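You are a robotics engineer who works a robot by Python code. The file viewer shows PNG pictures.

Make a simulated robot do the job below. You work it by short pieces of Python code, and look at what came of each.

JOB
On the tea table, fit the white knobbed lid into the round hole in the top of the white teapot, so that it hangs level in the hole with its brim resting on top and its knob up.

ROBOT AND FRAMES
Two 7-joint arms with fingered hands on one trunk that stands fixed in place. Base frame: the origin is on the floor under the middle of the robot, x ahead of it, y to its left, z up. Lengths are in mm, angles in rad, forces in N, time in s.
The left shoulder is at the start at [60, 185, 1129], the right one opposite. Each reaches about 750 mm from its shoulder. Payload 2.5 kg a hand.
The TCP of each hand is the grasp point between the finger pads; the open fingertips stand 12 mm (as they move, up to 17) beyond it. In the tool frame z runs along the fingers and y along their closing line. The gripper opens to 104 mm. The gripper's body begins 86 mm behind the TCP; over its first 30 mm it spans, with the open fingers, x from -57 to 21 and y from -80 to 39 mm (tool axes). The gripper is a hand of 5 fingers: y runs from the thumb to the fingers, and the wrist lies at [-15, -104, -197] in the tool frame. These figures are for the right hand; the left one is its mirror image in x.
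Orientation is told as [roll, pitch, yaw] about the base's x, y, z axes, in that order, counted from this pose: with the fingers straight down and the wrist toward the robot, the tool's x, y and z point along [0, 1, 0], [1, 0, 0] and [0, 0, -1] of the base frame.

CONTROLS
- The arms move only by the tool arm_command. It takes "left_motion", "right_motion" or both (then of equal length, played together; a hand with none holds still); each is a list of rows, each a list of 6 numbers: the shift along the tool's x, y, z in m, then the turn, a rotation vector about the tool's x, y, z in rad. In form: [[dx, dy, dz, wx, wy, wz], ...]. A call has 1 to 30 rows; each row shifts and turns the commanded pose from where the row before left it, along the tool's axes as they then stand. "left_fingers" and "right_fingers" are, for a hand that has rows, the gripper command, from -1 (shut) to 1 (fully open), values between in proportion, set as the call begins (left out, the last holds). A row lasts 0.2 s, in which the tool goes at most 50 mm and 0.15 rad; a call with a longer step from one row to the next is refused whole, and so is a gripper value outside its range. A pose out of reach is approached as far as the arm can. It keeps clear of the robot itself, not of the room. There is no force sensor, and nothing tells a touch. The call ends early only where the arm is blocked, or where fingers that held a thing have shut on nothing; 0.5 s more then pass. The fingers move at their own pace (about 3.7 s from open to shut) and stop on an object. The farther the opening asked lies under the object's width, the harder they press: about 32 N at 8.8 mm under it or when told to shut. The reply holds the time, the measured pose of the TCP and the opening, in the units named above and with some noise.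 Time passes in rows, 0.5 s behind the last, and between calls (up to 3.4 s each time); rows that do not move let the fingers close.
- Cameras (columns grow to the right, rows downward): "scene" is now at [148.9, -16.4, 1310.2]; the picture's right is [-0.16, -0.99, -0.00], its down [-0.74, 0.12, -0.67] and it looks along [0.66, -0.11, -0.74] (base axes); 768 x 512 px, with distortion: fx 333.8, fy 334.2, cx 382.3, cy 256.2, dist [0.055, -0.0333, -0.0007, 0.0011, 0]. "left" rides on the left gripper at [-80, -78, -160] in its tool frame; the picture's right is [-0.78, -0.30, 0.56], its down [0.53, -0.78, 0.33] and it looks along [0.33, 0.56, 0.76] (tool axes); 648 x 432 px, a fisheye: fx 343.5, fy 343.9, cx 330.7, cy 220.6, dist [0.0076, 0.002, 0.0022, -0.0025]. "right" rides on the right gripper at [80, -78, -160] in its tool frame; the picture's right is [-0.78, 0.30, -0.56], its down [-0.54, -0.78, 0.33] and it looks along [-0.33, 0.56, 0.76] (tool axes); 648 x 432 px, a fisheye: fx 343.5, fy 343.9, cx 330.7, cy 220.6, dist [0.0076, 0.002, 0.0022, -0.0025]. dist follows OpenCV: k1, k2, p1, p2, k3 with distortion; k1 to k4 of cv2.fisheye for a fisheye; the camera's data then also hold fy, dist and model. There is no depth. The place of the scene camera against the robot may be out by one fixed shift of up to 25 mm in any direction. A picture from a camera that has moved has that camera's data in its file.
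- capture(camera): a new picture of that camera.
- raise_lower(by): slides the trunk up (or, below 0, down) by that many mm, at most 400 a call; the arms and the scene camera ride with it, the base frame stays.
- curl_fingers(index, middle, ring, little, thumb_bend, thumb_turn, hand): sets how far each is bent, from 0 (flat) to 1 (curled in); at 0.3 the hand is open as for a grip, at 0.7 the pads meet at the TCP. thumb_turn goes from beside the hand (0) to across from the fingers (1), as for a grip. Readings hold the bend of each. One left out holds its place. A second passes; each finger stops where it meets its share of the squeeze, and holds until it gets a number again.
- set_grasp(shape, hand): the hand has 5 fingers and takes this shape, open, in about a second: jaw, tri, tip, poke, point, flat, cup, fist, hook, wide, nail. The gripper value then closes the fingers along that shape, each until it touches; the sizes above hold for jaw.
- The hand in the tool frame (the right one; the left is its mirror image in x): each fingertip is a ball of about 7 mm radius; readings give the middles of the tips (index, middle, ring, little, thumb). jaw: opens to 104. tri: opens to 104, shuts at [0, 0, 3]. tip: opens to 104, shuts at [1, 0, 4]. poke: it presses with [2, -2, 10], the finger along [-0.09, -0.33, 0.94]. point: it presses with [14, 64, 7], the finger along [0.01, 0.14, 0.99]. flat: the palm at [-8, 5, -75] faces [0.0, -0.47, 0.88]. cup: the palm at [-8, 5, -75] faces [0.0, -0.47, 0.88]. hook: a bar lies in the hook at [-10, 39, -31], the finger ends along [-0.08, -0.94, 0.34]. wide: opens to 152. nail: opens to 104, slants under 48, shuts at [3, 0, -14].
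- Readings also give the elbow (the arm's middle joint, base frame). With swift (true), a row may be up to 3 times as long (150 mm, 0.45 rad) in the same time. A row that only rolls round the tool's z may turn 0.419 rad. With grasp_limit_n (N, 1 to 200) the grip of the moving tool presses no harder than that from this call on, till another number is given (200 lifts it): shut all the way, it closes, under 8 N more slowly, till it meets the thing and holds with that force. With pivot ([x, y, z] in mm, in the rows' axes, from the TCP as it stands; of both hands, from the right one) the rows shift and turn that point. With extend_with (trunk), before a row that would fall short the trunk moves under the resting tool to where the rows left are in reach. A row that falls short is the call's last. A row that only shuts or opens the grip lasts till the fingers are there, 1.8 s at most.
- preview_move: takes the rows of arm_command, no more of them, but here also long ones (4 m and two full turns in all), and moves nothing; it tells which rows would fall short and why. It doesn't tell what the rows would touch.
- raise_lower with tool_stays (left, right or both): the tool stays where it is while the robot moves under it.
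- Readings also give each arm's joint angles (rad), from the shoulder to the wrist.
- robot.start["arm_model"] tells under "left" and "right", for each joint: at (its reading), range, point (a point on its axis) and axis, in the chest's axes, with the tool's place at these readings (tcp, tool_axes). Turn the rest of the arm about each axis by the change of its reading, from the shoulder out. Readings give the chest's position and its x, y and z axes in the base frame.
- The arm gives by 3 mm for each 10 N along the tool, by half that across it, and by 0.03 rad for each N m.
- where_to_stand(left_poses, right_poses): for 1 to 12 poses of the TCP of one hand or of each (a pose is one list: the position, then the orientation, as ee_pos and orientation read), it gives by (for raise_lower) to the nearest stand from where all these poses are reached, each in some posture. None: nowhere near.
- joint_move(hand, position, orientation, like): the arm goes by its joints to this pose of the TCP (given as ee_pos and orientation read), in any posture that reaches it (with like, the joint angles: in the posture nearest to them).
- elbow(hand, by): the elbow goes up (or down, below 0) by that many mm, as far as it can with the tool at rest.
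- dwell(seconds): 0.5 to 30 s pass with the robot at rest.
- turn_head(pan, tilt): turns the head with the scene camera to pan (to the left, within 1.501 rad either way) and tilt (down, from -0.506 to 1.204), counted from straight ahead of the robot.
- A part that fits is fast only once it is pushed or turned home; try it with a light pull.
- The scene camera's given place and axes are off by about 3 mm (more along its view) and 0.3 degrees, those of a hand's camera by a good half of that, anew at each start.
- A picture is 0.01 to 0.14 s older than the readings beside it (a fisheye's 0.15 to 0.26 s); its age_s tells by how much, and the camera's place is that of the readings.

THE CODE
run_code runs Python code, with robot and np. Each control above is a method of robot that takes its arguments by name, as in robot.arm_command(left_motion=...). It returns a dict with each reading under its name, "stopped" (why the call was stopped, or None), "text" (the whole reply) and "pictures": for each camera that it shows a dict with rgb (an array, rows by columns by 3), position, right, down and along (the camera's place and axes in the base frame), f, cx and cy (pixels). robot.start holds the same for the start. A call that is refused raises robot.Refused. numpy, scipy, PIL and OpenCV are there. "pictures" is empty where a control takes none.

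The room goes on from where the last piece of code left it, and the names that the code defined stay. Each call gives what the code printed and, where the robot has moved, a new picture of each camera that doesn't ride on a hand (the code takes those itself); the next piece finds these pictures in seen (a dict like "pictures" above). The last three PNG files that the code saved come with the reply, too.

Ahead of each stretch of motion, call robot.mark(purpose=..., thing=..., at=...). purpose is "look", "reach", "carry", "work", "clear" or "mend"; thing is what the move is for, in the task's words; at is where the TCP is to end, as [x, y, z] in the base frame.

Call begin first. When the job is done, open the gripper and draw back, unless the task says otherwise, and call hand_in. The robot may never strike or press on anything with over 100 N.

Request:
begin()

```text
The code runs in /workdir/runs/start0.
t: 0.0
left_ee_pos: [508.7, 90.7, 1014.1]
left_orientation: [0.001, 0.0, 0.003]
left_opening: 103.4
left_shape: jaw
left_bend: [0.3, 0.3, 0.3, 0.3, 0.3, 0.97]
left_fingertips: [[-6.6, 57.9, 3.5], [11.8, 59.2, 3.8], [28.1, 60.4, 0.0], [42.9, 56.9, -18.9], [-0.4, -58.5, 1.7]]
left_joint angles: [1.555, 0.611, -1.239, 1.794, 1.035, -1.607, 1.084]
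left_elbow: [290.9, 324.5, 1130.7]
right_ee_pos: [394.2, -273.7, 1002.2]
right_orientation: [0.0, 0.003, 0.0]
right_opening: 103.8
right_shape: jaw
right_bend: [0.3, 0.3, 0.3, 0.3, 0.3, 0.97]
right_fingertips: [[5.9, 58.4, 3.3], [-10.7, 59.0, 3.4], [-28.5, 58.9, 0.0], [-43.4, 56.9, -19.0], [-0.2, -59.1, 2.0]]
right_joint angles: [1.101, 1.459, -0.757, 2.269, -1.845, 1.408, -2.356]
right_elbow: [105.0, -456.1, 1121.9]
trunk travel left (down, up): [-684.0, 166.0]
chest position: [3.6, -1.8, 1129.7]
chest axes: [[1.0, 0.0004, -0.0035], [-0.0004, 1.0, 0.001], [0.0035, -0.001, 1.0]]
head pan, tilt: [-0.159, 0.836]
at 0 s; pictures: scene
```

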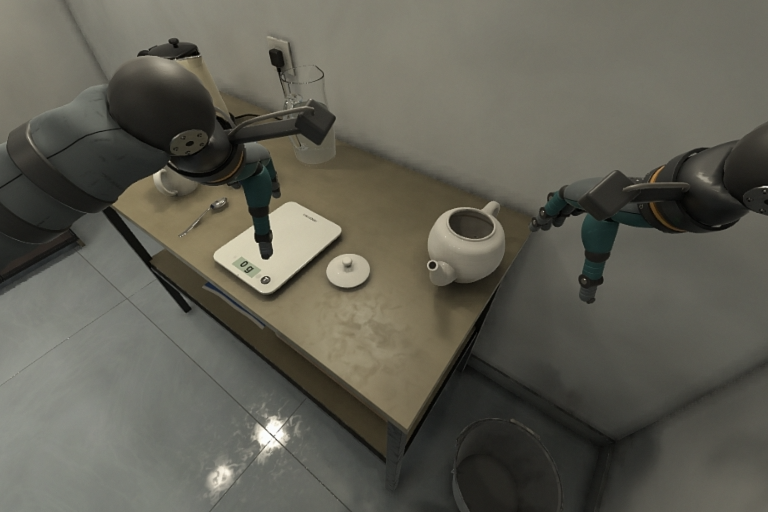

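```python
import cv2, json
from PIL import Image
print(robot.start.keys())
P={}
for c in ['scene','left','right']:
    r=robot.capture(camera=c)
    p=r['pictures'][c]
    P[c]=p
    print(c,{k:v for k,v in p.items() if k!='rgb'})
im=Image.fromarray(P['scene']['rgb']).crop((300,180,540,320)).resize((1440,840),Image.BICUBIC);im.save('a.png')
Image.fromarray(P['left']['rgb']).resize((1296,864),Image.BICUBIC).save('l.png')
Image.fromarray(P['right']['rgb']).resize((1296,864),Image.BICUBIC).save('r.png')
print(robot.start['arm_model'])
```

```text
dict_keys(['stopped', 'text', 't', 'left_ee_pos', 'left_orientation', 'left_opening', 'left_shape', 'left_bend', 'left_fingertips', 'left_joint angles', 'left_elbow', 'right_ee_pos', 'right_orientation', 'right_opening', 'right_shape', 'right_bend', 'right_fingertips', 'right_joint angles', 'right_elbow', 'trunk travel left (down, up)', 'chest position', 'chest axes', 'head pan, tilt', 'pictures', 'arm_model'])
scene {'position': array([ 148.9,  -16.4, 1310.2]), 'right': array([-1.580e-01, -9.874e-01, -4.000e-04]), 'down': array([-0.7355,  0.118 , -0.6671]), 'along': array([ 0.6588, -0.1051, -0.7449]), 'f': 333.8, 'cx': 382.3, 'cy': 256.2, 'fy': 334.2, 'dist': array([ 0.055 , -0.0333, -0.0007,  0.0011,  0.    ]), 'model': 'radial', 'age_s': 0.043}
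left {'position': array([ 431.7,   12.8, 1175.4]), 'right': array([-0.2948, -0.7764, -0.5571]), 'down': array([-0.7794,  0.5326, -0.3299]), 'along': array([ 0.5528,  0.3369, -0.7622]), 'f': 343.5, 'cx': 330.7, 'cy': 220.6, 'fy': 343.9, 'dist': array([ 0.0076,  0.002 ,  0.0022, -0.0025]), 'model': 'fisheye', 'age_s': 0.178}
right {'position': array([ 315.2, -194. , 1163.5]), 'right': array([ 0.2961, -0.7765,  0.5562]), 'down': array([-0.7767, -0.5347, -0.3329]), 'along': array([ 0.5559, -0.3334, -0.7615]), 'f': 343.5, 'cx': 330.7, 'cy': 220.6, 'fy': 343.9, 'dist': array([ 0.0076,  0.002 ,  0.0022, -0.0025]), 'model': 'fisheye', 'age_s': 0.174}
{'left': {'at': [1.55474, 0.61052, -1.23988, 1.7935, 1.0355, -1.60658, 1.08402], 'range': [[-1.15192, 2.96706], [-0.40143, 2.56563], [-2.56563, 2.56563], [0.03491, 2.51327], [-2.86234, 2.86234], [-2.00713, 2.00713], [-3.00197, 3.00197]], 'point': [[56.1, 125.9, 0.0], [56.1, 186.1, 0.0], [122.5, 232.6, -0.9], [288.2, 325.4, 3.4], [335.3, 261.2, 30.2], [396.3, 108.3, 84.5], [429.7, 108.2, 40.8]], 'axis': [[0.0, -1.0, 0.001], [0.0125, 0.001, 0.9999], [-0.8193, -0.5733, 0.0108], [0.1744, -0.2671, -0.9478], [-0.3519, 0.8821, -0.3133], [-0.7021, -0.4701, -0.5349], [-0.6061, 0.0002, 0.7954]], 'slides': [False, False, False, False, False, False, False], 'tcp': [501.9, 93.1, -112.1], 'tool_axes': [[-0.0019, 1.0, -0.0017], [1.0, 0.0019, 0.0053], [0.0053, -0.0017, -1.0]]}, 'right': {'at': [1.102, 1.45927, -0.758, 2.2691, -1.84411, 1.40778, -2.35637], 'range': [[-1.15192, 2.96706], [-0.40143, 2.56563], [-2.56563, 2.56563], [0.03491, 2.51327], [-2.86234, 2.86234], [-2.00713, 2.00713], [-3.00197, 3.00197]], 'point': [[56.1, -123.7, 0.3], [56.1, -183.9, 0.3], [64.2, -264.4, -3.6], [101.7, -450.7, -6.0], [168.6, -408.0, 21.6], [281.8, -287.0, 72.5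], [315.2, -287.0, 28.8]], 'axis': [[0.0, -1.0, 0.001], [-0.4487, -0.0009, -0.8937], [0.0995, -0.9938, -0.049], [-0.3364, -0.0799, 0.9383], [0.6532, 0.6979, 0.2936], [-0.5623, 0.7069, -0.4291], [0.6064, -0.0004, -0.7952]], 'slides': [False, False, False, False, False, False, False], 'tcp': [387.4, -272.1, -124.2], 'tool_axes': [[-0.0001, 1.0, -0.0006], [1.0, 0.0001, 0.0057], [0.0057, -0.0006, -1.0]]}}
at 0 s; pictures: a.png, l.png, r.png
```

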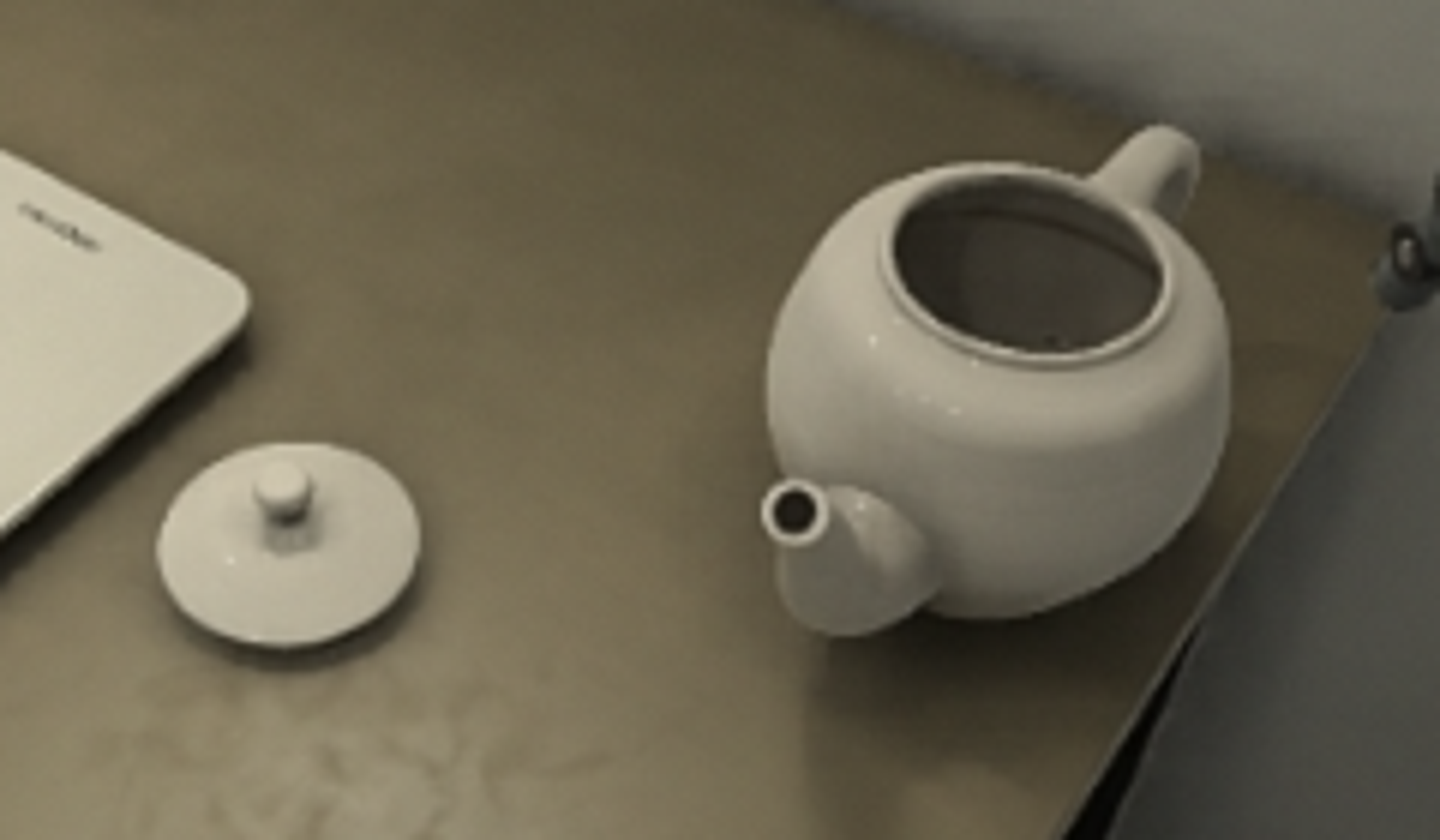

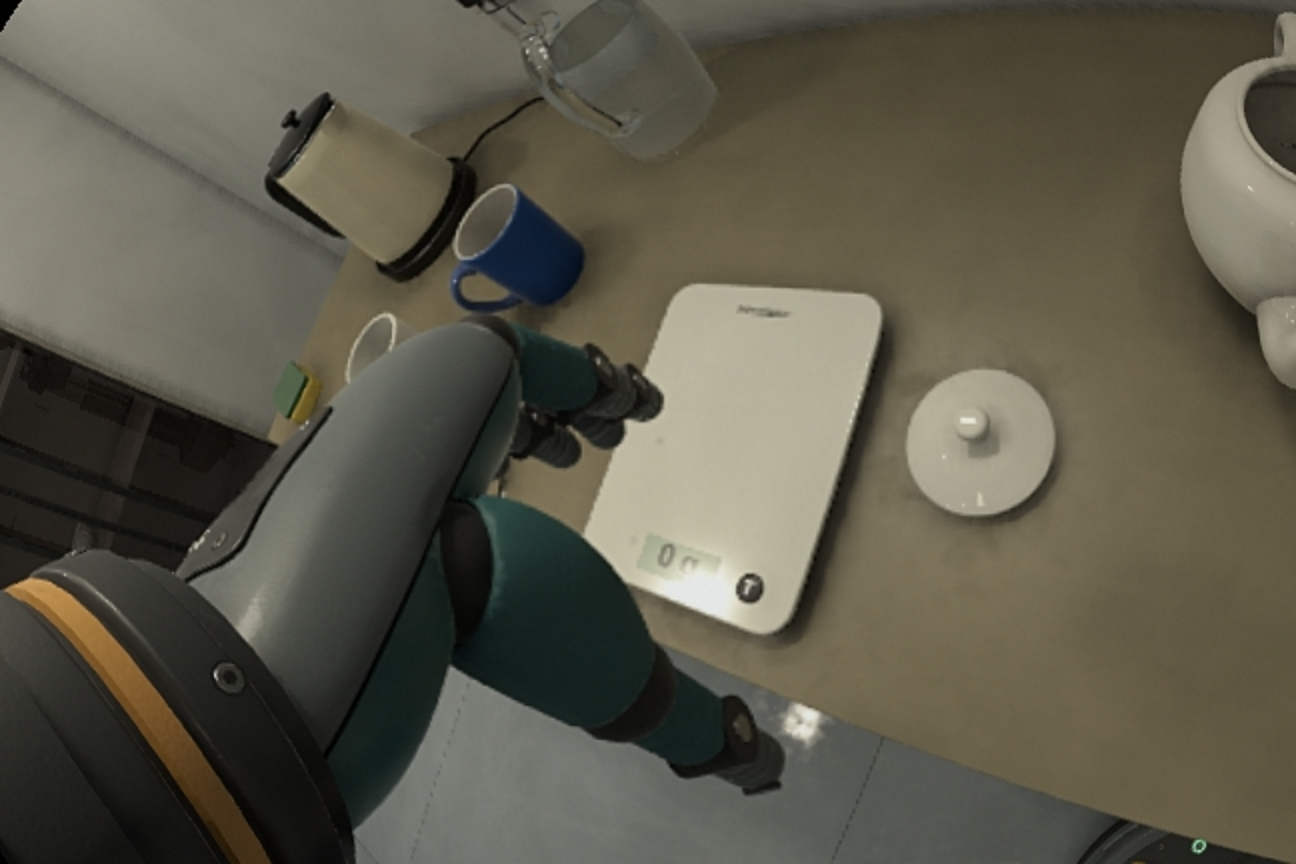

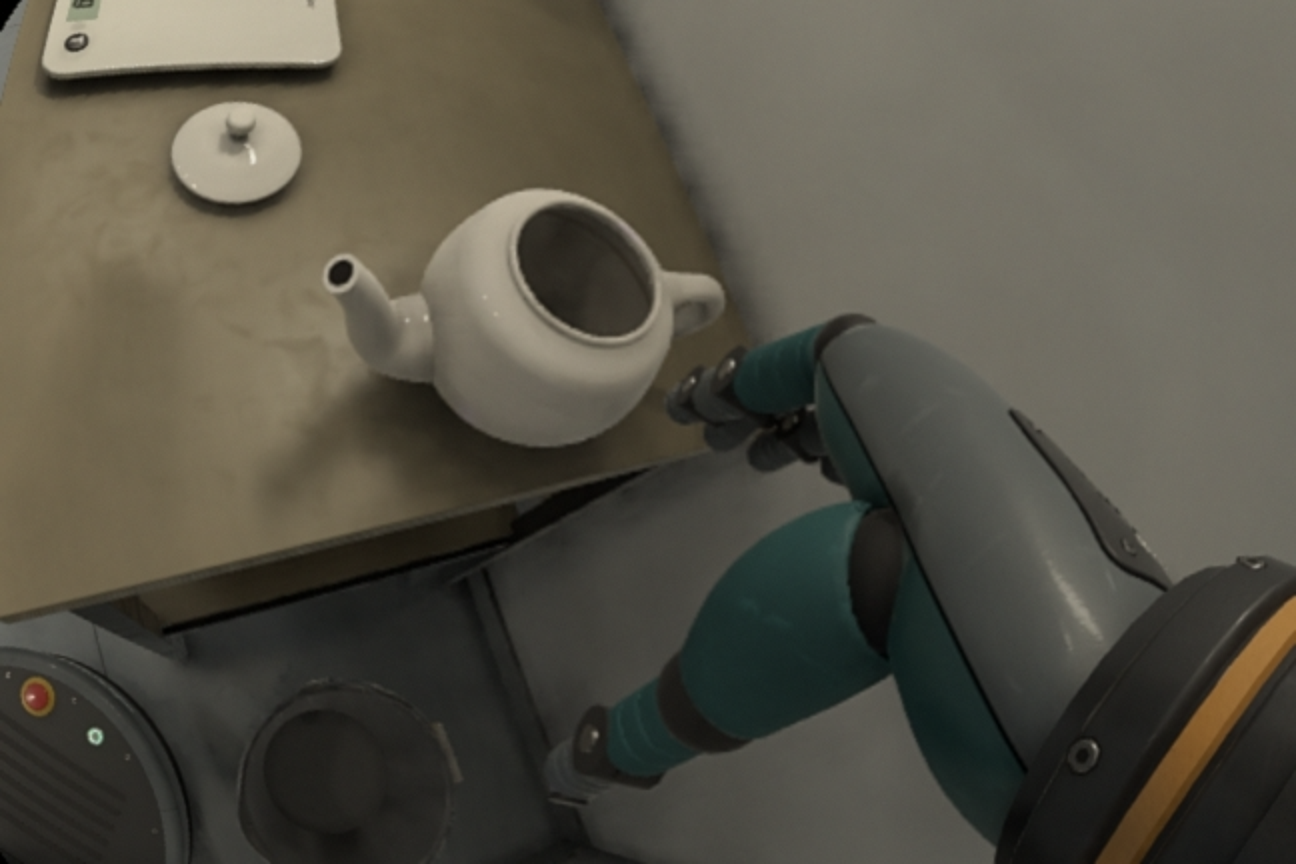

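```python
from scipy.optimize import least_squares
from scipy.spatial.transform import Rotation as Rot
def Kof(p): return np.array([[p['f'],0,p['cx']],[0,p['fy'],p['cy']],[0,0,1.]])
def Rof(p):
    M=np.array([p['right'],p['down'],p['along']]).T
    u,s,vt=np.linalg.svd(M); return u@vt
def rays(p,uv):
    uv=np.array(uv,float).reshape(-1,1,2)
    if p['model']=='fisheye': n=cv2.fisheye.undistortPoints(uv,Kof(p),np.array(p['dist'],float))
    else: n=cv2.undistortPoints(uv,Kof(p),np.array(p['dist'],float))
    n=n.reshape(-1,2); d=np.c_[n,np.ones(len(n))]@Rof(p).T
    return d/np.linalg.norm(d,axis=1)[:,None]
def proj(p,X,off=0):
    X=np.array(X,float).reshape(-1,3); c=(X-p['position']-off)@Rof(p)
    if p['model']=='fisheye': uv,_=cv2.fisheye.projectPoints(c.reshape(-1,1,3),np.zeros(3),np.zeros(3),Kof(p),np.array(p['dist'],float))
    else: uv,_=cv2.projectPoints(c.reshape(-1,1,3),np.zeros(3),np.zeros(3),Kof(p),np.array(p['dist'],float))
    return uv.reshape(-1,2)
def tri(obs):
    A=np.zeros((3,3));b=np.zeros(3);L=[]
    for p,uv in obs:
        d=rays(p,uv)[0];M=np.eye(3)-np.outer(d,d);A+=M;b+=M@p['position'];L.append((M,p['position']))
    X=np.linalg.solve(A,b);return X,[round(float(np.linalg.norm(M@(X-o))),1) for M,o in L]
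def onz(p,uv,z):
    d=rays(p,uv);t=(z-p['position'][2])/d[:,2];return p['position']+d*t[:,None]
def avg(c,n=6):
    ps=[robot.capture(camera=c)['pictures'][c] for i in range(n)]
    p=dict(ps[0]);p['rgb']=np.mean([q['rgb'].astype(float) for q in ps],0).round().astype(np.uint8)
    for k in ['position','right','down','along']: p[k]=np.mean([q[k] for q in ps],0)
    print(c,'pos sd',np.std([q['position'] for q in ps],0))
    return p
def crop(p,box,s,name,pts=None,gain=1.0):
    a=np.clip(p['rgb'].astype(float)*gain,0,255).astype(np.uint8)
    im=np.array(Image.fromarray(a).crop(box).resize(((box[2]-box[0])*s,(box[3]-box[1])*s),Image.BICUBIC))
    if pts is not None:
        cols=[(255,0,0),(0,255,0),(0,100,255),(255,255,0),(255,0,255)]
        for i,g in enumerate(pts):
            for u,v in np.array(g).reshape(-1,2):
                cv2.circle(im,(int(round((u-box[0]+.5)*s-.5)),int(round((v-box[1]+.5)*s-.5))),2,cols[i%5],-1)
    Image.fromarray(im).save(name);return im
P={c:avg(c) for c in ['scene','left','right']}
print('knob',tri([(P['left'],(971/2-.25,423/2-.25)),(P['right'],(240/2-.25,123/2-.25))]))
print('knob3',tri([(P['left'],(971/2-.25,423/2-.25)),(P['right'],(240/2-.25,123/2-.25)),(P['scene'],(300+283/6-.5,180+490/6-.5))]))
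print('T',tri([(P['left'],(749/2-.25,587/2-.25)),(P['right'],(76/2-.25,42/2-.25))]))
crop(P['left'],(440,170,540,270),9,'l.png')
crop(P['right'],(70,35,170,115),10,'r.png')
crop(P['right'],(230,80,370,190),8,'a.png')
```

```text
scene pos sd [0.00000000e+00 3.55271368e-15 0.00000000e+00]
left pos sd [0.00000000e+00 1.77635684e-15 2.27373675e-13]
right pos sd [0. 0. 0.]
knob (array([575.84409659,  -4.26271623, 832.27468377]), [1.5, 1.5])
knob3 (array([572.5840946 ,  -8.52510418, 834.28706568]), [5.1, 3.2, 7.4])
T (array([567.31143327, 152.7525013 , 816.76538917]), [1.9, 1.9])
at 0 s; pictures: l.png, r.png, a.png
```

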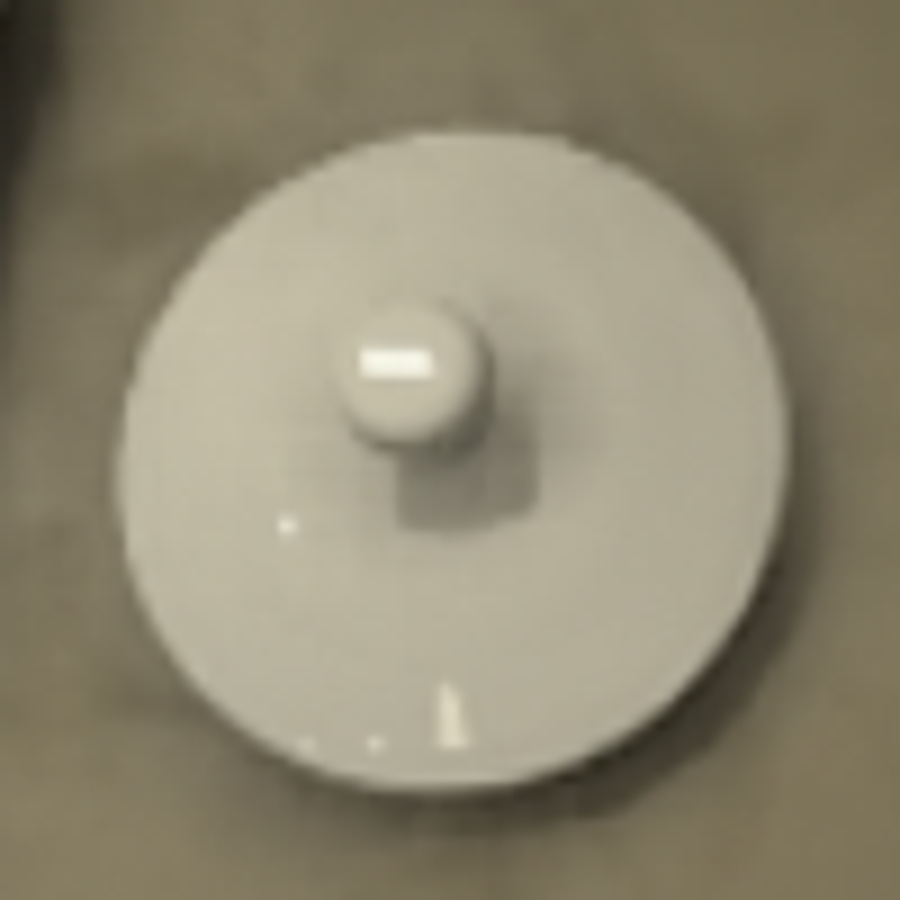

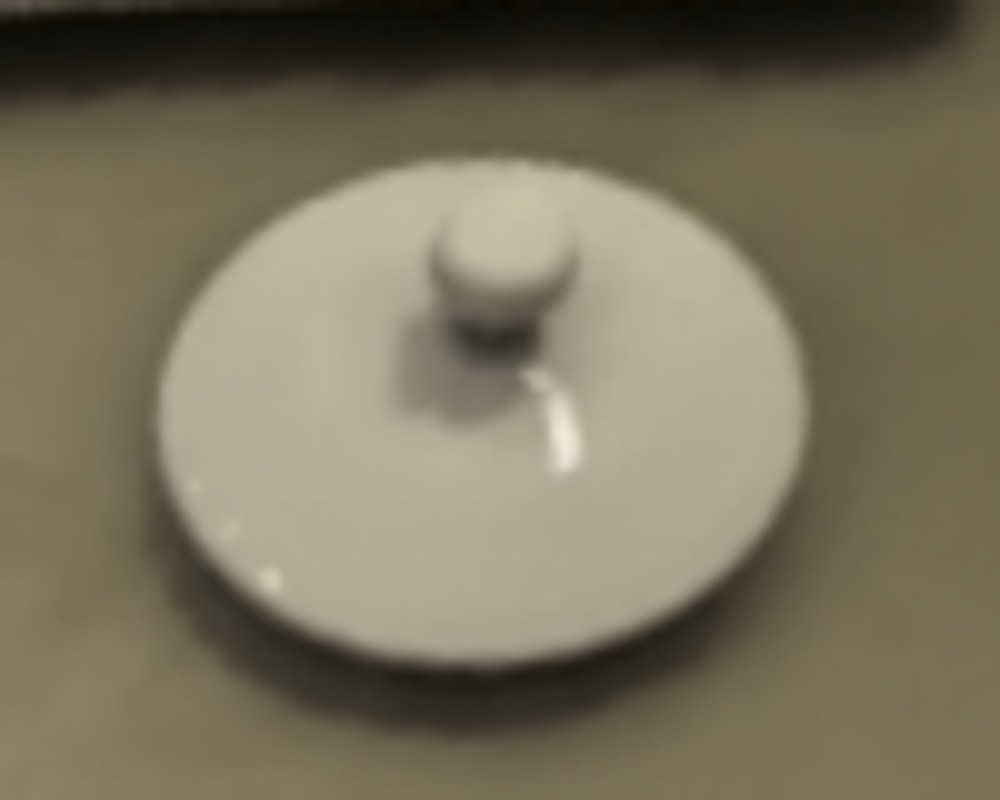

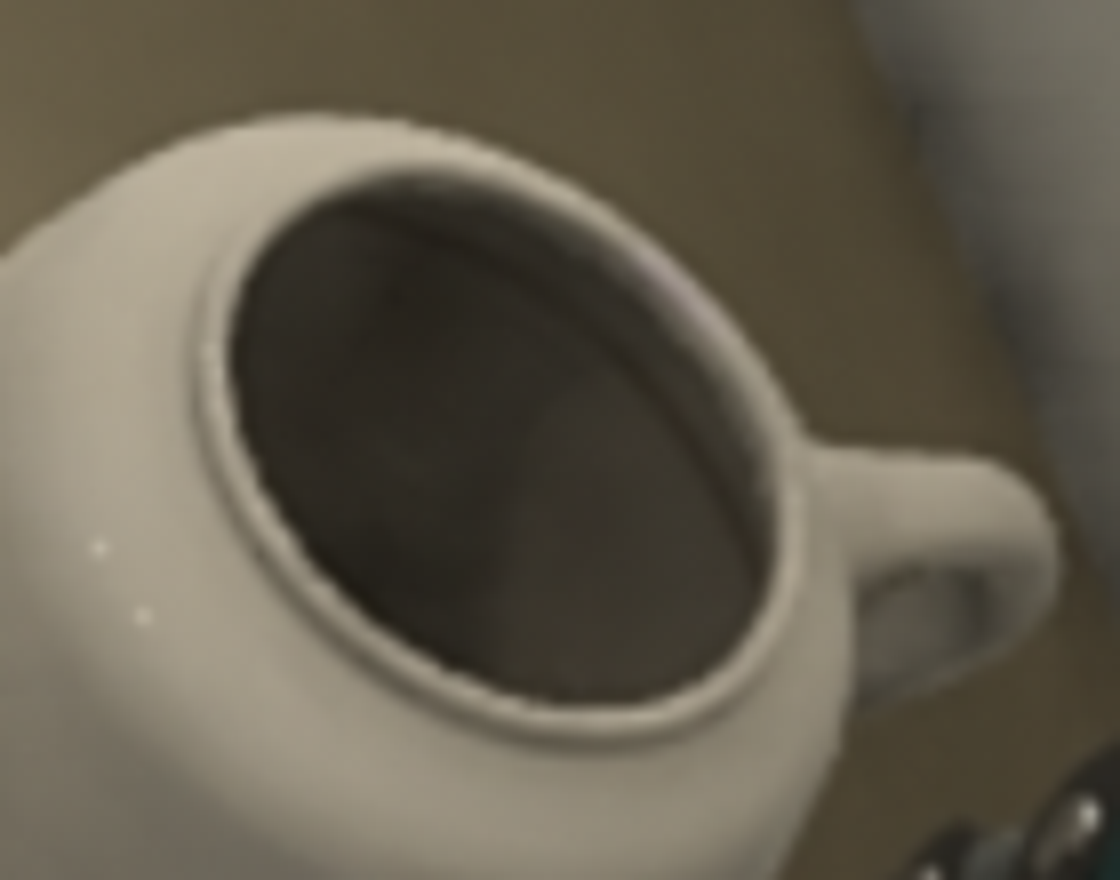

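```python
from scipy.ndimage import map_coordinates, gaussian_filter
def gray(p): return p['rgb'].astype(float).mean(2)
def circ(c,r,n=72,tilt=(0,0)):
    a=np.linspace(0,2*np.pi,n,endpoint=False)
    return np.array(c)+Rot.from_rotvec([tilt[0],tilt[1],0]).apply(np.c_[r*np.cos(a),r*np.sin(a),0*a])
def ell_pts(pts,n=72):
    (cx,cy),(w,h),an=cv2.fitEllipse(np.array(pts,np.float32));an=np.radians(an)
    a=np.linspace(0,2*np.pi,n,endpoint=False)
    x=w/2*np.cos(a);y=h/2*np.sin(a)
    return np.c_[cx+x*np.cos(an)-y*np.sin(an),cy+x*np.sin(an)+y*np.cos(an)]
def refine(p,uv,mode,w=2.5,thr=4):
    # closed curve uv; mode: -1 gets darker outward, +1 brighter outward, 0 ridge
    g=gaussian_filter(gray(p),0.4);t=np.roll(uv,-1,0)-np.roll(uv,1,0);n=np.c_[t[:,1],-t[:,0]];n/=np.linalg.norm(n,axis=1)[:,None]
    if np.sum(n*(uv-uv.mean(0)))<0:n=-n
    s=np.arange(-w,w+.01,.1);out=[];H,W=g.shape
    for q,m in zip(uv,n):
        if not(3<q[0]<W-4 and 3<q[1]<H-4): out.append([np.nan]*2);continue
        pts=q+s[:,None]*m;v=map_coordinates(g,[pts[:,1],pts[:,0]],order=3)
        d=np.gradient(v,s)*mode if mode else v-v.min()
        i=np.argmax(d)
        out.append(pts[i] if 0<i<len(s)-1 and d[i]>thr else [np.nan]*2)
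    return np.array(out)
def ok(a): return a[~np.isnan(a[:,0])]
def uncrop(pts,box,s): return (np.array(pts,float)+.5)/s-.5+np.array(box[:2])
EL={}
EL['left']=ok(refine(P['left'],ell_pts(uncrop([(115,480),(480,128),(790,430),(440,795),(200,260),(700,210),(680,690),(200,690)],(440,170),9)),-1))
EL['right']=ok(refine(P['right'],ell_pts(uncrop([(157,420),(490,157),(808,410),(480,668),(250,240),(720,240),(720,575),(250,590)],(70,35),10)),-1))
EL['scene']=ok(refine(P['scene'],ell_pts(uncrop([(157,550),(300,442),(421,535),(280,647),(200,472),(390,474),(380,610),(195,620)],(300,180),6)),-1))
ER={}
ER['right']=ok(refine(P['right'],ell_pts(uncrop([(212,370),(420,155),(795,510),(590,720),(300,580),(680,290),(270,220),(740,660)],(230,80),8)),0,w=1.8))
ER['scene']=ok(refine(P['scene'],ell_pts(uncrop([(887,240),(990,168),(1170,280),(1060,360),(940,325),(1110,198),(1140,335),(915,190)],(300,180),6)),0,w=1.5))
def fitc(E,x0,off=None,PP=None,verbose=True):
    PP=PP or P
    def res(x):
        R=[]
        for c,uv in E.items():
            p=dict(PP[c])
            if c.startswith('scene') and off is not None:p['position']=p['position']+off
            X=onz(p,uv,x[2]);R.append(np.hypot(X[:,0]-x[0],X[:,1]-x[1])-x[3])
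        return np.concatenate(R)
    s=least_squares(res,x0,loss='soft_l1',f_scale=.5);return s.x.round(2),np.std(s.fun).round(2)
print('lid',fitc({k:EL[k] for k in ['left','right']},[575,-4,815,42]))
def fitz(p,uv,z):
    X=onz(p,uv,z);s=least_squares(lambda x:np.hypot(X[:,0]-x[0],X[:,1]-x[1])-x[2],[*X[:,:2].mean(0),40],loss='soft_l1',f_scale=.5);return s.x.round(2),np.std(s.fun).round(2)
for z in [800,810,820]:
    for c in EL: print('lid',z,c,fitz(P[c],EL[c],z))
for z in [890,900,910,920,930]:
    for c in ER: print('rim',z,c,fitz(P[c],ER[c],z))
crop(P['left'],(568,0,648,120),8,'l.png',gain=1.3)
crop(P['right'],(70,35,370,190),5,'r.png',[EL['right'],ER['right']])
crop(P['scene'],(310,190,520,300),7,'a.png',[EL['scene'],ER['scene']])
```

```text
lid (array([575.81,  -4.32, 807.65,  43.47]), np.float64(0.94))
lid 800 left (array([579.86,  -5.33,  44.12]), np.float64(0.28))
lid 800 right (array([5.803e+02, 3.000e-01, 4.459e+01]), np.float64(0.25))
lid 800 scene (array([576.35, -15.3 ,  43.09]), np.float64(0.28))
lid 810 left (array([575.92,  -4.85,  42.95]), np.float64(0.27))
lid 810 right (array([573.  ,  -5.04,  43.36]), np.float64(0.25))
lid 810 scene (array([567.97, -15.32,  42.25]), np.float64(0.28))
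lid 820 left (array([571.97,  -4.36,  41.77]), np.float64(0.26))
lid 820 right (array([565.71, -10.39,  42.13]), np.float64(0.24))
lid 820 scene (array([559.59, -15.34,  41.4 ]), np.float64(0.27))
rim 890 right (array([ 586.13, -234.33,   46.45]), np.float64(0.5))
rim 890 scene (array([ 577.1 , -249.14,   43.07]), np.float64(0.79))
rim 900 right (array([ 576.22, -232.85,   44.75]), np.float64(0.48))
rim 900 scene (array([ 566.91, -243.6 ,   42.05]), np.float64(0.77))
rim 910 right (array([ 566.32, -231.38,   43.06]), np.float64(0.47))
rim 910 scene (array([ 556.72, -238.06,   41.03]), np.float64(0.75))
rim 920 right (array([ 556.42, -229.9 ,   41.36]), np.float64(0.45))
rim 920 scene (array([ 546.53, -232.52,   40.  ]), np.float64(0.73))
rim 930 right (array([ 546.51, -228.43,   39.66]), np.float64(0.43))
rim 930 scene (array([ 536.34, -226.98,   38.98]), np.float64(0.71))
at 0 s; pictures: l.png, r.png, a.png
```

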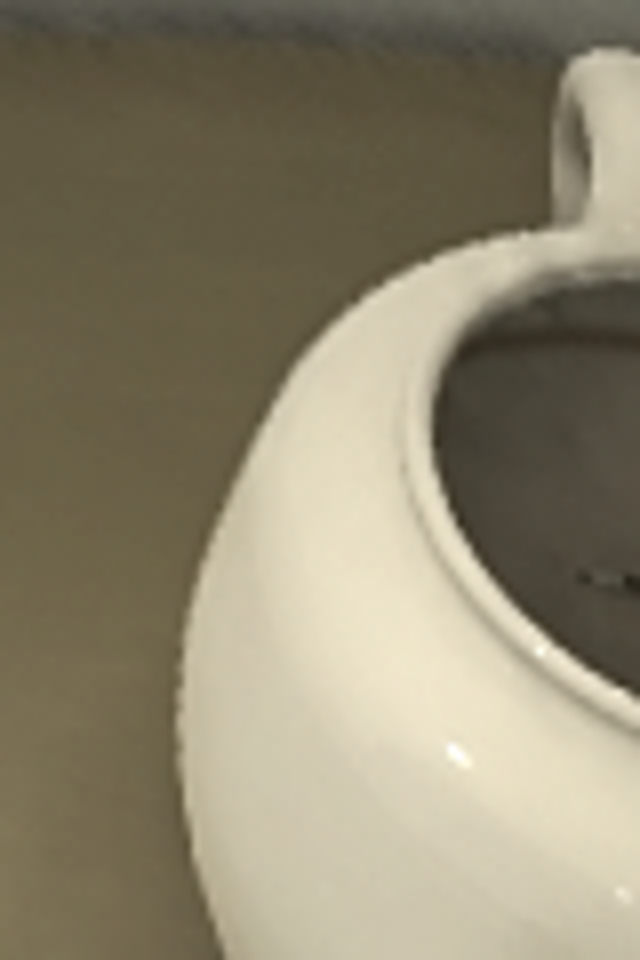

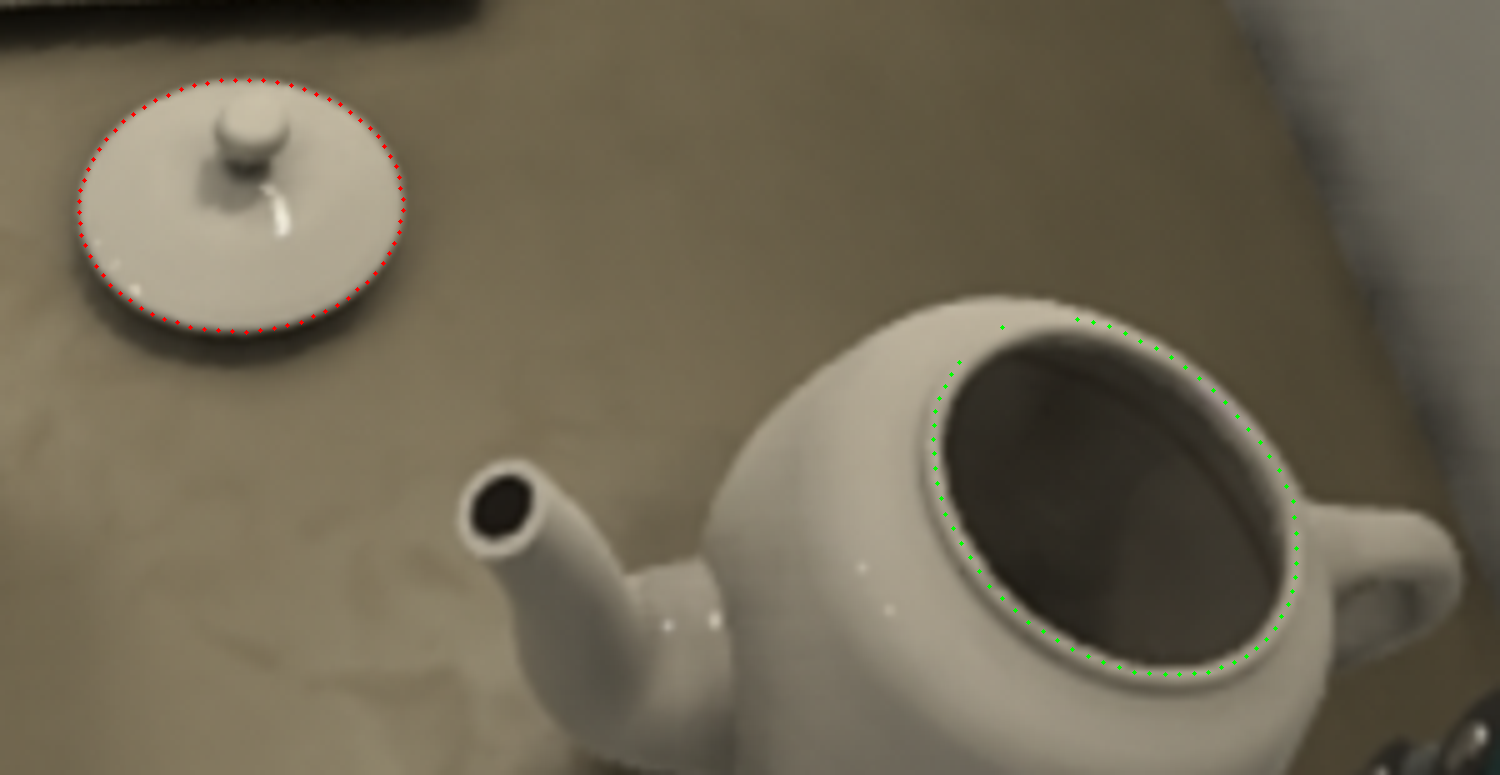

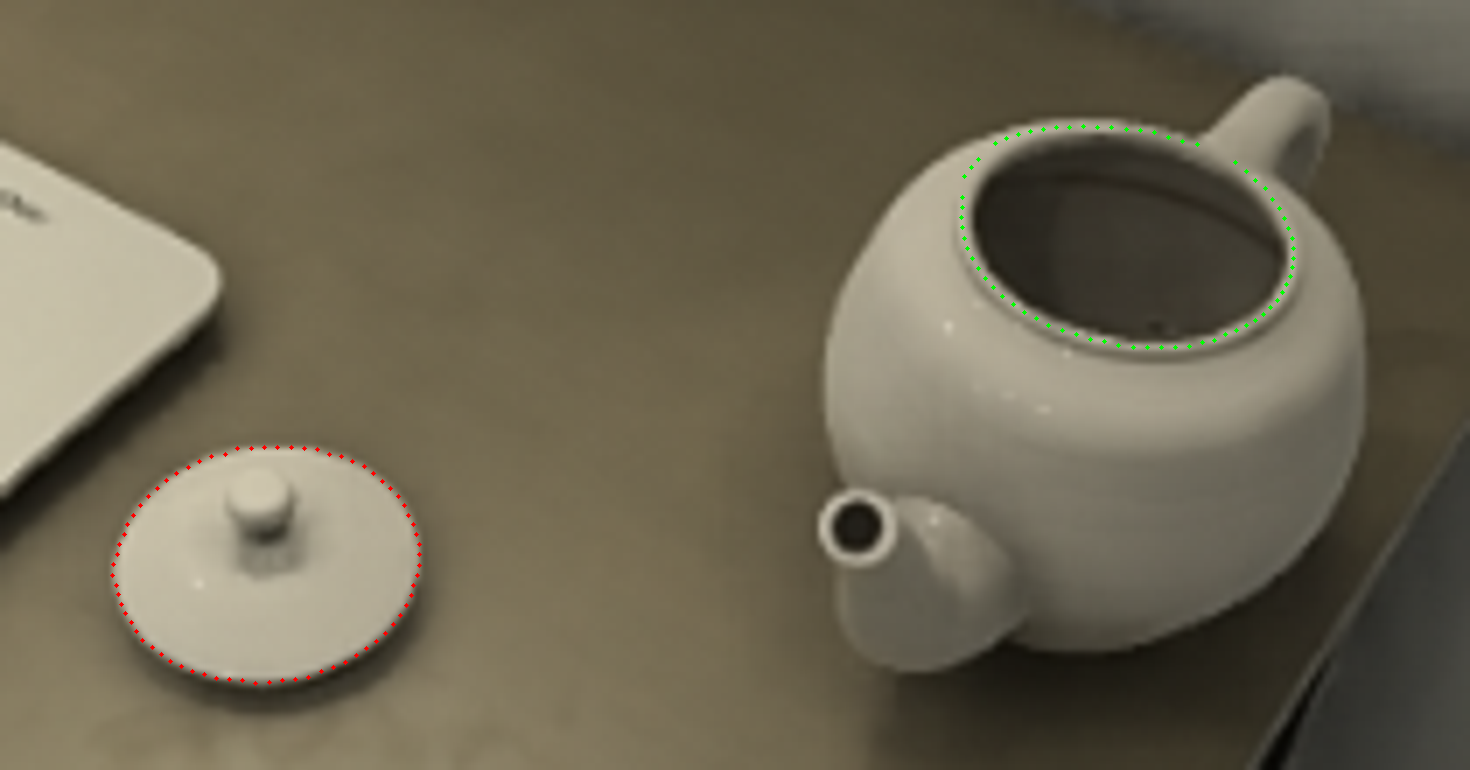

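```python
ER['left']=uncrop([(418,420),(425,490),(455,560),(495,612),(541,652),(600,695),(430,360),(470,300),(540,270),(610,262)],(568,0),8)
def resj(x):
    R=[]
    for E,c0 in ((EL,x[0:4]),(ER,x[4:8])):
        for c,uv in E.items():
            p=dict(P[c]);p['position']=p['position']+{'scene':x[8:11],'left':x[11:14],'right':x[14:17]}[c]
            X=onz(p,uv,c0[2]);R.append((np.hypot(X[:,0]-c0[0],X[:,1]-c0[1])-c0[3])/1.5)
    R+= [x[8:11]/15,x[11:17]/1.8]
    return np.concatenate(R)
s=least_squares(resj,[576,-4,808,43,565,-231,912,42]+[0]*9,loss='soft_l1');print(s.x.round(1))
offS=s.x[8:11];offL=s.x[11:14];offR=s.x[14:17]
def sh(p,o): q=dict(p);q['position']=p['position']+o;return q
S=sh(P['scene'],offS)
print('spout',tri([(S,uncrop([(857,527)],(310,190),7)),(P['right'],uncrop([(502,508)],(70,35),5))]))
print('handle',tri([(S,uncrop([(1295,85)],(310,190),7)),(P['right'],uncrop([(1435,525)],(70,35),5))]))
R0=np.array([[0,1,0],[1,0,0],[0,0,-1.]]).T
def Rm(o): return Rot.from_euler('xyz',o).as_matrix()@R0
def rows_to(cur,poses):
    p,R=cur;rows=[]
    for q,Q in poses:
        rows.append([*(R.T@(np.array(q)-p)/1000),*Rot.from_matrix(R.T@Q).as_rotvec()]);p,R=np.array(q,float),Q
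    return [[float(v) for v in r] for r in rows],(p,R)
def bez(ctrl,t):
    c=np.array(ctrl,float)
    while len(c)>1:c=c[:-1]*(1-t)+c[1:]*t
    return c[0]
def ease(n): t=np.arange(1,n+1)/n;return t*t*(3-2*t)
cur=(np.array(robot.start['right_ee_pos'],float),Rm([0,0,0]))
YAW=0.75
ctrl=[cur[0],[480,-170,1000],[573,-40,950],[574,-4,880]]
poses=[(bez(ctrl,t),Rm([0,0,YAW*min(1,t*1.15)])) for t in ease(14)]
rows,end=rows_to(cur,poses)
for (q,Q),r in zip(poses,rows): print(q.round(0),'cam',(q+Q@[80,-78,-160]).round(0),round(np.linalg.norm(r[:3])*1000),round(np.linalg.norm(r[3:]),3))
more=[([575,-4,833],Rm([0,0,YAW])),([575,-30,900],Rm([0,0,YAW])),([570,-120,975],Rm([0,0,YAW])),([565,-231,975],Rm([0,0,YAW])),([565,-231,938],Rm([0,0,YAW]))]
rows2,_=rows_to(cur,poses+more)
print(robot.preview_move(right_motion=rows2)['text'])
```

```text
[ 5.752e+02 -5.300e+00  8.084e+02  4.330e+01  5.572e+02 -2.297e+02
  9.184e+02  4.130e+01 -3.500e+00  1.010e+01  1.180e+01 -2.100e+00
 -3.000e-01  1.900e+00  2.200e+00  2.000e-01 -2.500e+00]
spout (array([ 474.28779852, -139.17348149,  915.05634077]), [0.1, 0.1])
handle (array([ 607.9959124 , -295.37229293,  917.28372649]), [1.5, 1.5])
[ 398. -269. 1002.] cam [ 319. -190. 1162.] 6 0.013
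[ 409. -256. 1001.] cam [ 327. -180. 1161.] 17 0.035
[ 425. -236.  999.] cam [ 339. -164. 1159.] 26 0.054
[ 445. -210.  995.] cam [ 355. -144. 1155.] 34 0.069
[ 469. -179.  989.] cam [ 373. -121. 1149.] 39 0.08
[ 493. -146.  979.] cam [ 393.  -97. 1139.] 42 0.088
[ 516. -113.  967.] cam [ 412.  -73. 1127.] 42 0.092
[536. -83. 952.] cam [ 429.  -53. 1112.] 40 0.092
[552. -56. 935.] cam [ 442.  -36. 1095.] 35 0.088
[563. -36. 919.] cam [ 452.  -24. 1079.] 29 0.08
[570. -20. 904.] cam [ 458.  -15. 1064.] 22 0.058
[573. -11. 891.] cam [ 461.   -5. 1051.] 16 0.0
[574.  -6. 883.] cam [ 462.   -0. 1043.] 10 0.0
[574.  -4. 880.] cam [4.62e+02 1.00e+00 1.04e+03] 3 0.0
right hand would fall short: row 11, 12, 13, 14, 15, 16, 17, 18, 19 (row 11: joint 7 at its end (1 is at the shoulder); short by 6.0 mm and 0.017 rad; another posture of the arm reaches the last pose; with extend_with the robot looks for a place from which the rows are in reach)
right fingertips at the last pose, as now bent (base frame): [[602.0, -186.0, 935.0], [614.0, -198.0, 934.0], [626.0, -210.0, 938.0], [635.0, -223.0, 957.0], [521.0, -270.0, 936.0]]
at 0 s; pictures: scene
```

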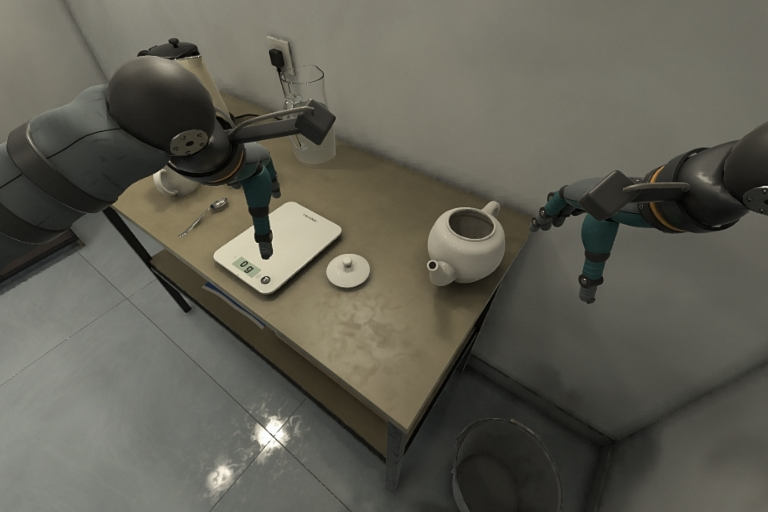

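```python
for Y in [0,0.2,0.35,0.45,0.55,0.65]:
    poses=[(bez(ctrl,t),Rm([0,0,Y*min(1,t*1.15)])) for t in ease(14)]
    more=[([575,-4,833],Rm([0,0,Y])),([575,-30,900],Rm([0,0,Y])),([570,-120,980],Rm([0,0,Y])),([558,-230,980],Rm([0,0,Y])),([558,-230,942],Rm([0,0,Y]))]
    print(Y,robot.preview_move(right_motion=rows_to(cur,poses+more)[0])['text'].split('\n')[0])
AM=robot.start['arm_model']
def fk(hand,q,chest=None):
    m=AM[hand];T=np.eye(4);pts=[]
    for i in range(7):
        a=np.array(m['axis'][i]);a=a/np.linalg.norm(a);p=np.array(m['point'][i])
        pts.append(T[:3,:3]@p+T[:3,3])
        R=Rot.from_rotvec(a*(q[i]-m['at'][i])).as_matrix();J=np.eye(4);J[:3,:3]=R;J[:3,3]=p-R@p;T=T@J
    C=np.array(robot.start['chest axes']).T;c=np.array(robot.start['chest position'] if chest is None else chest)
    return c+C@(T[:3,:3]@np.array(m['tcp'])+T[:3,3]),C@T[:3,:3]@np.array(m['tool_axes']).T,c+np.array(pts)@C.T
def ik(hand,p,R,q0,ez,chest=None):
    def f(q):
        a,B,pts=fk(hand,q,chest);return np.r_[a-p,300*Rot.from_matrix(R.T@B).as_rotvec(),(pts[3,2]-ez)*.1]
    s=least_squares(f,q0);return s.x,np.linalg.norm(s.fun[:6]),fk(hand,s.x,chest)[2]
for Y in [0.3,0.5,0.7]:
  for tgt in ([575,-4,833],[558,-230,942]):
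    for ez in [1000,1050,1100,1150]:
        q,e,pts=ik('right',np.array(tgt),Rm([0,0,Y]),AM['right']['at'],ez);print(Y,tgt,ez,q.round(2),round(e,1),pts[3].round())
```

```text
0 every row is in reach
0.2 every row is in reach
0.35 every row is in reach
0.45 right hand would fall short: row 18, 19 (row 18: joint 7 at its end (1 is at the shoulder); short by 24.0 mm and 0.0 rad; another posture of the arm reaches the last pose; with extend_with the robot looks for a place from which the rows are in reach)
0.55 right hand would fall short: row 18, 19 (row 18: joint 7 at its end (1 is at the shoulder); short by 85.0 mm and 0.0 rad; another posture of the arm reaches the last pose; with extend_with the robot looks for a place from which the rows are in reach)
0.65 right hand would fall short: row 17, 18, 19 (row 17: joint 7 at its end (1 is at the shoulder); short by 40.0 mm and 0.017 rad; another posture of the arm reaches the last pose; with extend_with the robot looks for a place from which the rows are in reach)
0.3 [575, -4, 833] 1000 [ 1.03  0.2  -1.02  1.23 -2.55  1.18 -2.59] 0.0 [ 295. -223. 1000.]
0.3 [575, -4, 833] 1050 [ 1.25  0.28 -1.43  1.23 -2.31  1.01 -2.38] 0.0 [ 312. -242. 1050.]
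0.3 [575, -4, 833] 1100 [ 1.48  0.27 -1.81  1.23 -2.1   0.83 -2.21] 0.0 [ 323. -239. 1100.]
0.3 [575, -4, 833] 1150 [ 1.69  0.18 -2.2   1.23 -1.87  0.61 -2.06] 0.0 [ 328. -217. 1150.]
0.3 [558, -230, 942] 1000 [ 0.9   0.56 -0.33  1.49 -2.36  1.56 -3.15] 0.0 [ 254. -323. 1000.]
0.3 [558, -230, 942] 1050 [ 1.09  0.8  -0.77  1.49 -2.08  1.32 -2.97] 0.0 [ 242. -369. 1050.]
0.3 [558, -230, 942] 1100 [ 1.37  0.92 -1.23  1.49 -1.87  1.11 -2.87] 0.0 [ 237. -388. 1100.]
0.3 [558, -230, 942] 1150 [ 1.7   0.94 -1.73  1.49 -1.68  0.9  -2.82] 0.0 [ 235. -391. 1150.]
0.5 [575, -4, 833] 1000 [ 1.02  0.22 -0.97  1.19 -2.41  1.11 -2.87] 0.0 [ 294. -228. 1000.]
0.5 [575, -4, 833] 1050 [ 1.25  0.31 -1.4   1.19 -2.15  0.92 -2.68] 0.0 [ 311. -248. 1050.]
0.5 [575, -4, 833] 1100 [ 1.48  0.3  -1.81  1.19 -1.92  0.72 -2.54] 0.0 [ 322. -246. 1100.]
0.5 [575, -4, 833] 1150 [ 1.69  0.2  -2.22  1.19 -1.64  0.48 -2.45] 0.0 [ 327. -223. 1150.]
0.5 [558, -230, 942] 1000 [ 0.91  0.51 -0.24  1.4  -2.29  1.59 -3.42] 0.0 [ 260. -314. 1000.]
0.5 [558, -230, 942] 1050 [ 1.09  0.78 -0.73  1.4  -1.95  1.32 -3.25] 0.0 [ 245. -366. 1050.]
0.5 [558, -230, 942] 1100 [ 1.37  0.91 -1.22  1.4  -1.7   1.09 -3.19] 0.0 [ 239. -387. 1100.]
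0.5 [558, -230, 942] 1150 [ 1.7   0.93 -1.74  1.4  -1.45  0.88 -3.19] 0.0 [ 237. -390. 1150.]
0.7 [575, -4, 833] 1000 [ 1.02  0.2  -0.9   1.11 -2.27  1.1  -3.19] 0.0 [ 294. -225. 1000.]
0.7 [575, -4, 833] 1050 [ 1.25  0.31 -1.37  1.11 -1.95  0.87 -3.04] 0.0 [ 311. -248. 1050.]
0.7 [575, -4, 833] 1100 [ 1.48  0.3  -1.81  1.11 -1.65  0.65 -2.96] 0.0 [ 322. -247. 1100.]
0.7 [575, -4, 833] 1150 [ 1.69  0.19 -2.27  1.11 -1.18  0.4  -3.04] 0.0 [ 327. -223. 1150.]
0.7 [558, -230, 942] 1000 [ 0.95  0.39 -0.07  1.28 -2.35  1.71 -3.73] 0.0 [ 274. -288. 1000.]
0.7 [558, -230, 942] 1050 [ 1.11  0.74 -0.68  1.28 -1.84  1.37 -3.54] 0.0 [ 253. -358. 1050.]
0.7 [558, -230, 942] 1100 [ 1.37  0.87 -1.2   1.28 -1.54  1.13 -3.51] 0.0 [ 245. -381. 1100.]
0.7 [558, -230, 942] 1150 [ 1.7   0.89 -1.75  1.28 -1.23  0.92 -3.56] 0.0 [ 243. -384. 1150.]
at 0 s; pictures: scene
```

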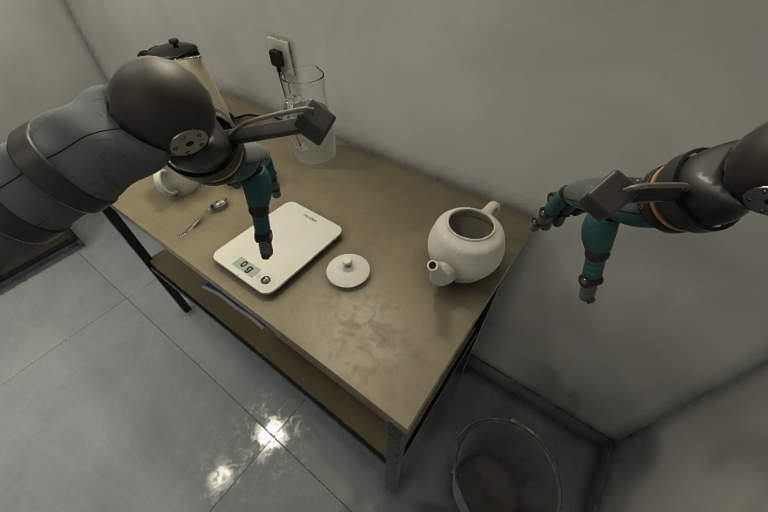

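```python
YAW=0.6
ctrl=[cur[0],[490,-175,1005],[574,-45,955],[575,-5,872]]
poses=[(bez(ctrl,t),Rm([0,0,YAW*t])) for t in ease(13)]
more=[([575,-4,833],Rm([0,0,YAW])),([575,-30,900],Rm([0,0,YAW-.05])),([570,-120,980],Rm([0,0,.35])),([558,-230,980],Rm([0,0,.1])),([558,-230,942],Rm([0,0,.1]))]
t=robot.preview_move(right_motion=rows_to(cur,poses+more)[0])['text'];print(t)
rows,end=rows_to(cur,poses);print(max(np.linalg.norm(r[:3]) for r in rows))
def show(r):
    for k in ['stopped','t','right_ee_pos','right_orientation','right_opening','right_bend','right_fingertips','right_joint angles','chest position','left_ee_pos']:print(k,r.get(k))
if t.startswith('every row'):
    robot.mark(purpose='reach',thing='white knobbed lid',at=[575,-5,834])
    r=robot.set_grasp(shape='tri',hand='right');show(r)
    r=robot.arm_command(right_motion=rows,right_fingers=-0.1);cur=end;show(r)
    P1={c:avg(c) for c in ['scene','left','right']}
    Image.fromarray(P1['left']['rgb']).resize((1296,864),Image.BICUBIC).save('l.png')
    Image.fromarray(P1['right']['rgb']).resize((1296,864),Image.BICUBIC).save('r.png')
```

```text
every row is in reach
right fingertips at the last pose, as now bent (base frame): [[614.0, -218.0, 939.0], [617.0, -234.0, 938.0], [618.0, -251.0, 942.0], [618.0, -266.0, 961.0], [498.0, -235.0, 941.0]]
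0.04519165073802771
stopped None
t 0.9
right_ee_pos [393.7, -274.2, 1002.0]
right_orientation [0.0, 0.003, 0.0]
right_opening 102.1
right_bend [0.31, 0.3, 0.92, 0.92, 0.3, 0.97]
right_fingertips [[9.0, 58.0, 3.4], [-8.8, 59.5, 3.7], [-24.8, -8.0, -50.3], [-36.5, -7.3, -56.5], [-0.2, -59.1, 2.0]]
right_joint angles [1.101, 1.463, -0.757, 2.269, -1.841, 1.405, -2.358]
chest position [3.5, -1.8, 1129.7]
left_ee_pos [509.1, 90.7, 1013.7]
stopped None
t 4.7
right_ee_pos [574.6, -6.3, 872.6]
right_orientation [-0.001, 0.003, 0.599]
right_opening 47.6
right_bend [0.52, 0.52, 0.95, 0.96, 0.51, 1.0]
right_fingertips [[8.8, 30.6, 4.5], [-8.5, 29.8, 4.1], [-24.9, -7.5, -55.0], [-35.4, -8.0, -62.2], [0.2, -30.8, 2.6]]
right_joint angles [1.19, 0.312, -1.138, 1.255, -2.171, 1.105, -2.89]
chest position [5.2, 1.7, 1129.7]
left_ee_pos [508.9, 92.1, 1014.3]
scene pos sd [0.00000000e+00 1.77635684e-15 2.27373675e-13]
left pos sd [0. 0. 0.]
right pos sd [5.68434189e-14 3.55271368e-15 0.00000000e+00]
at 5 s; pictures: scene, l.png, r.png
```

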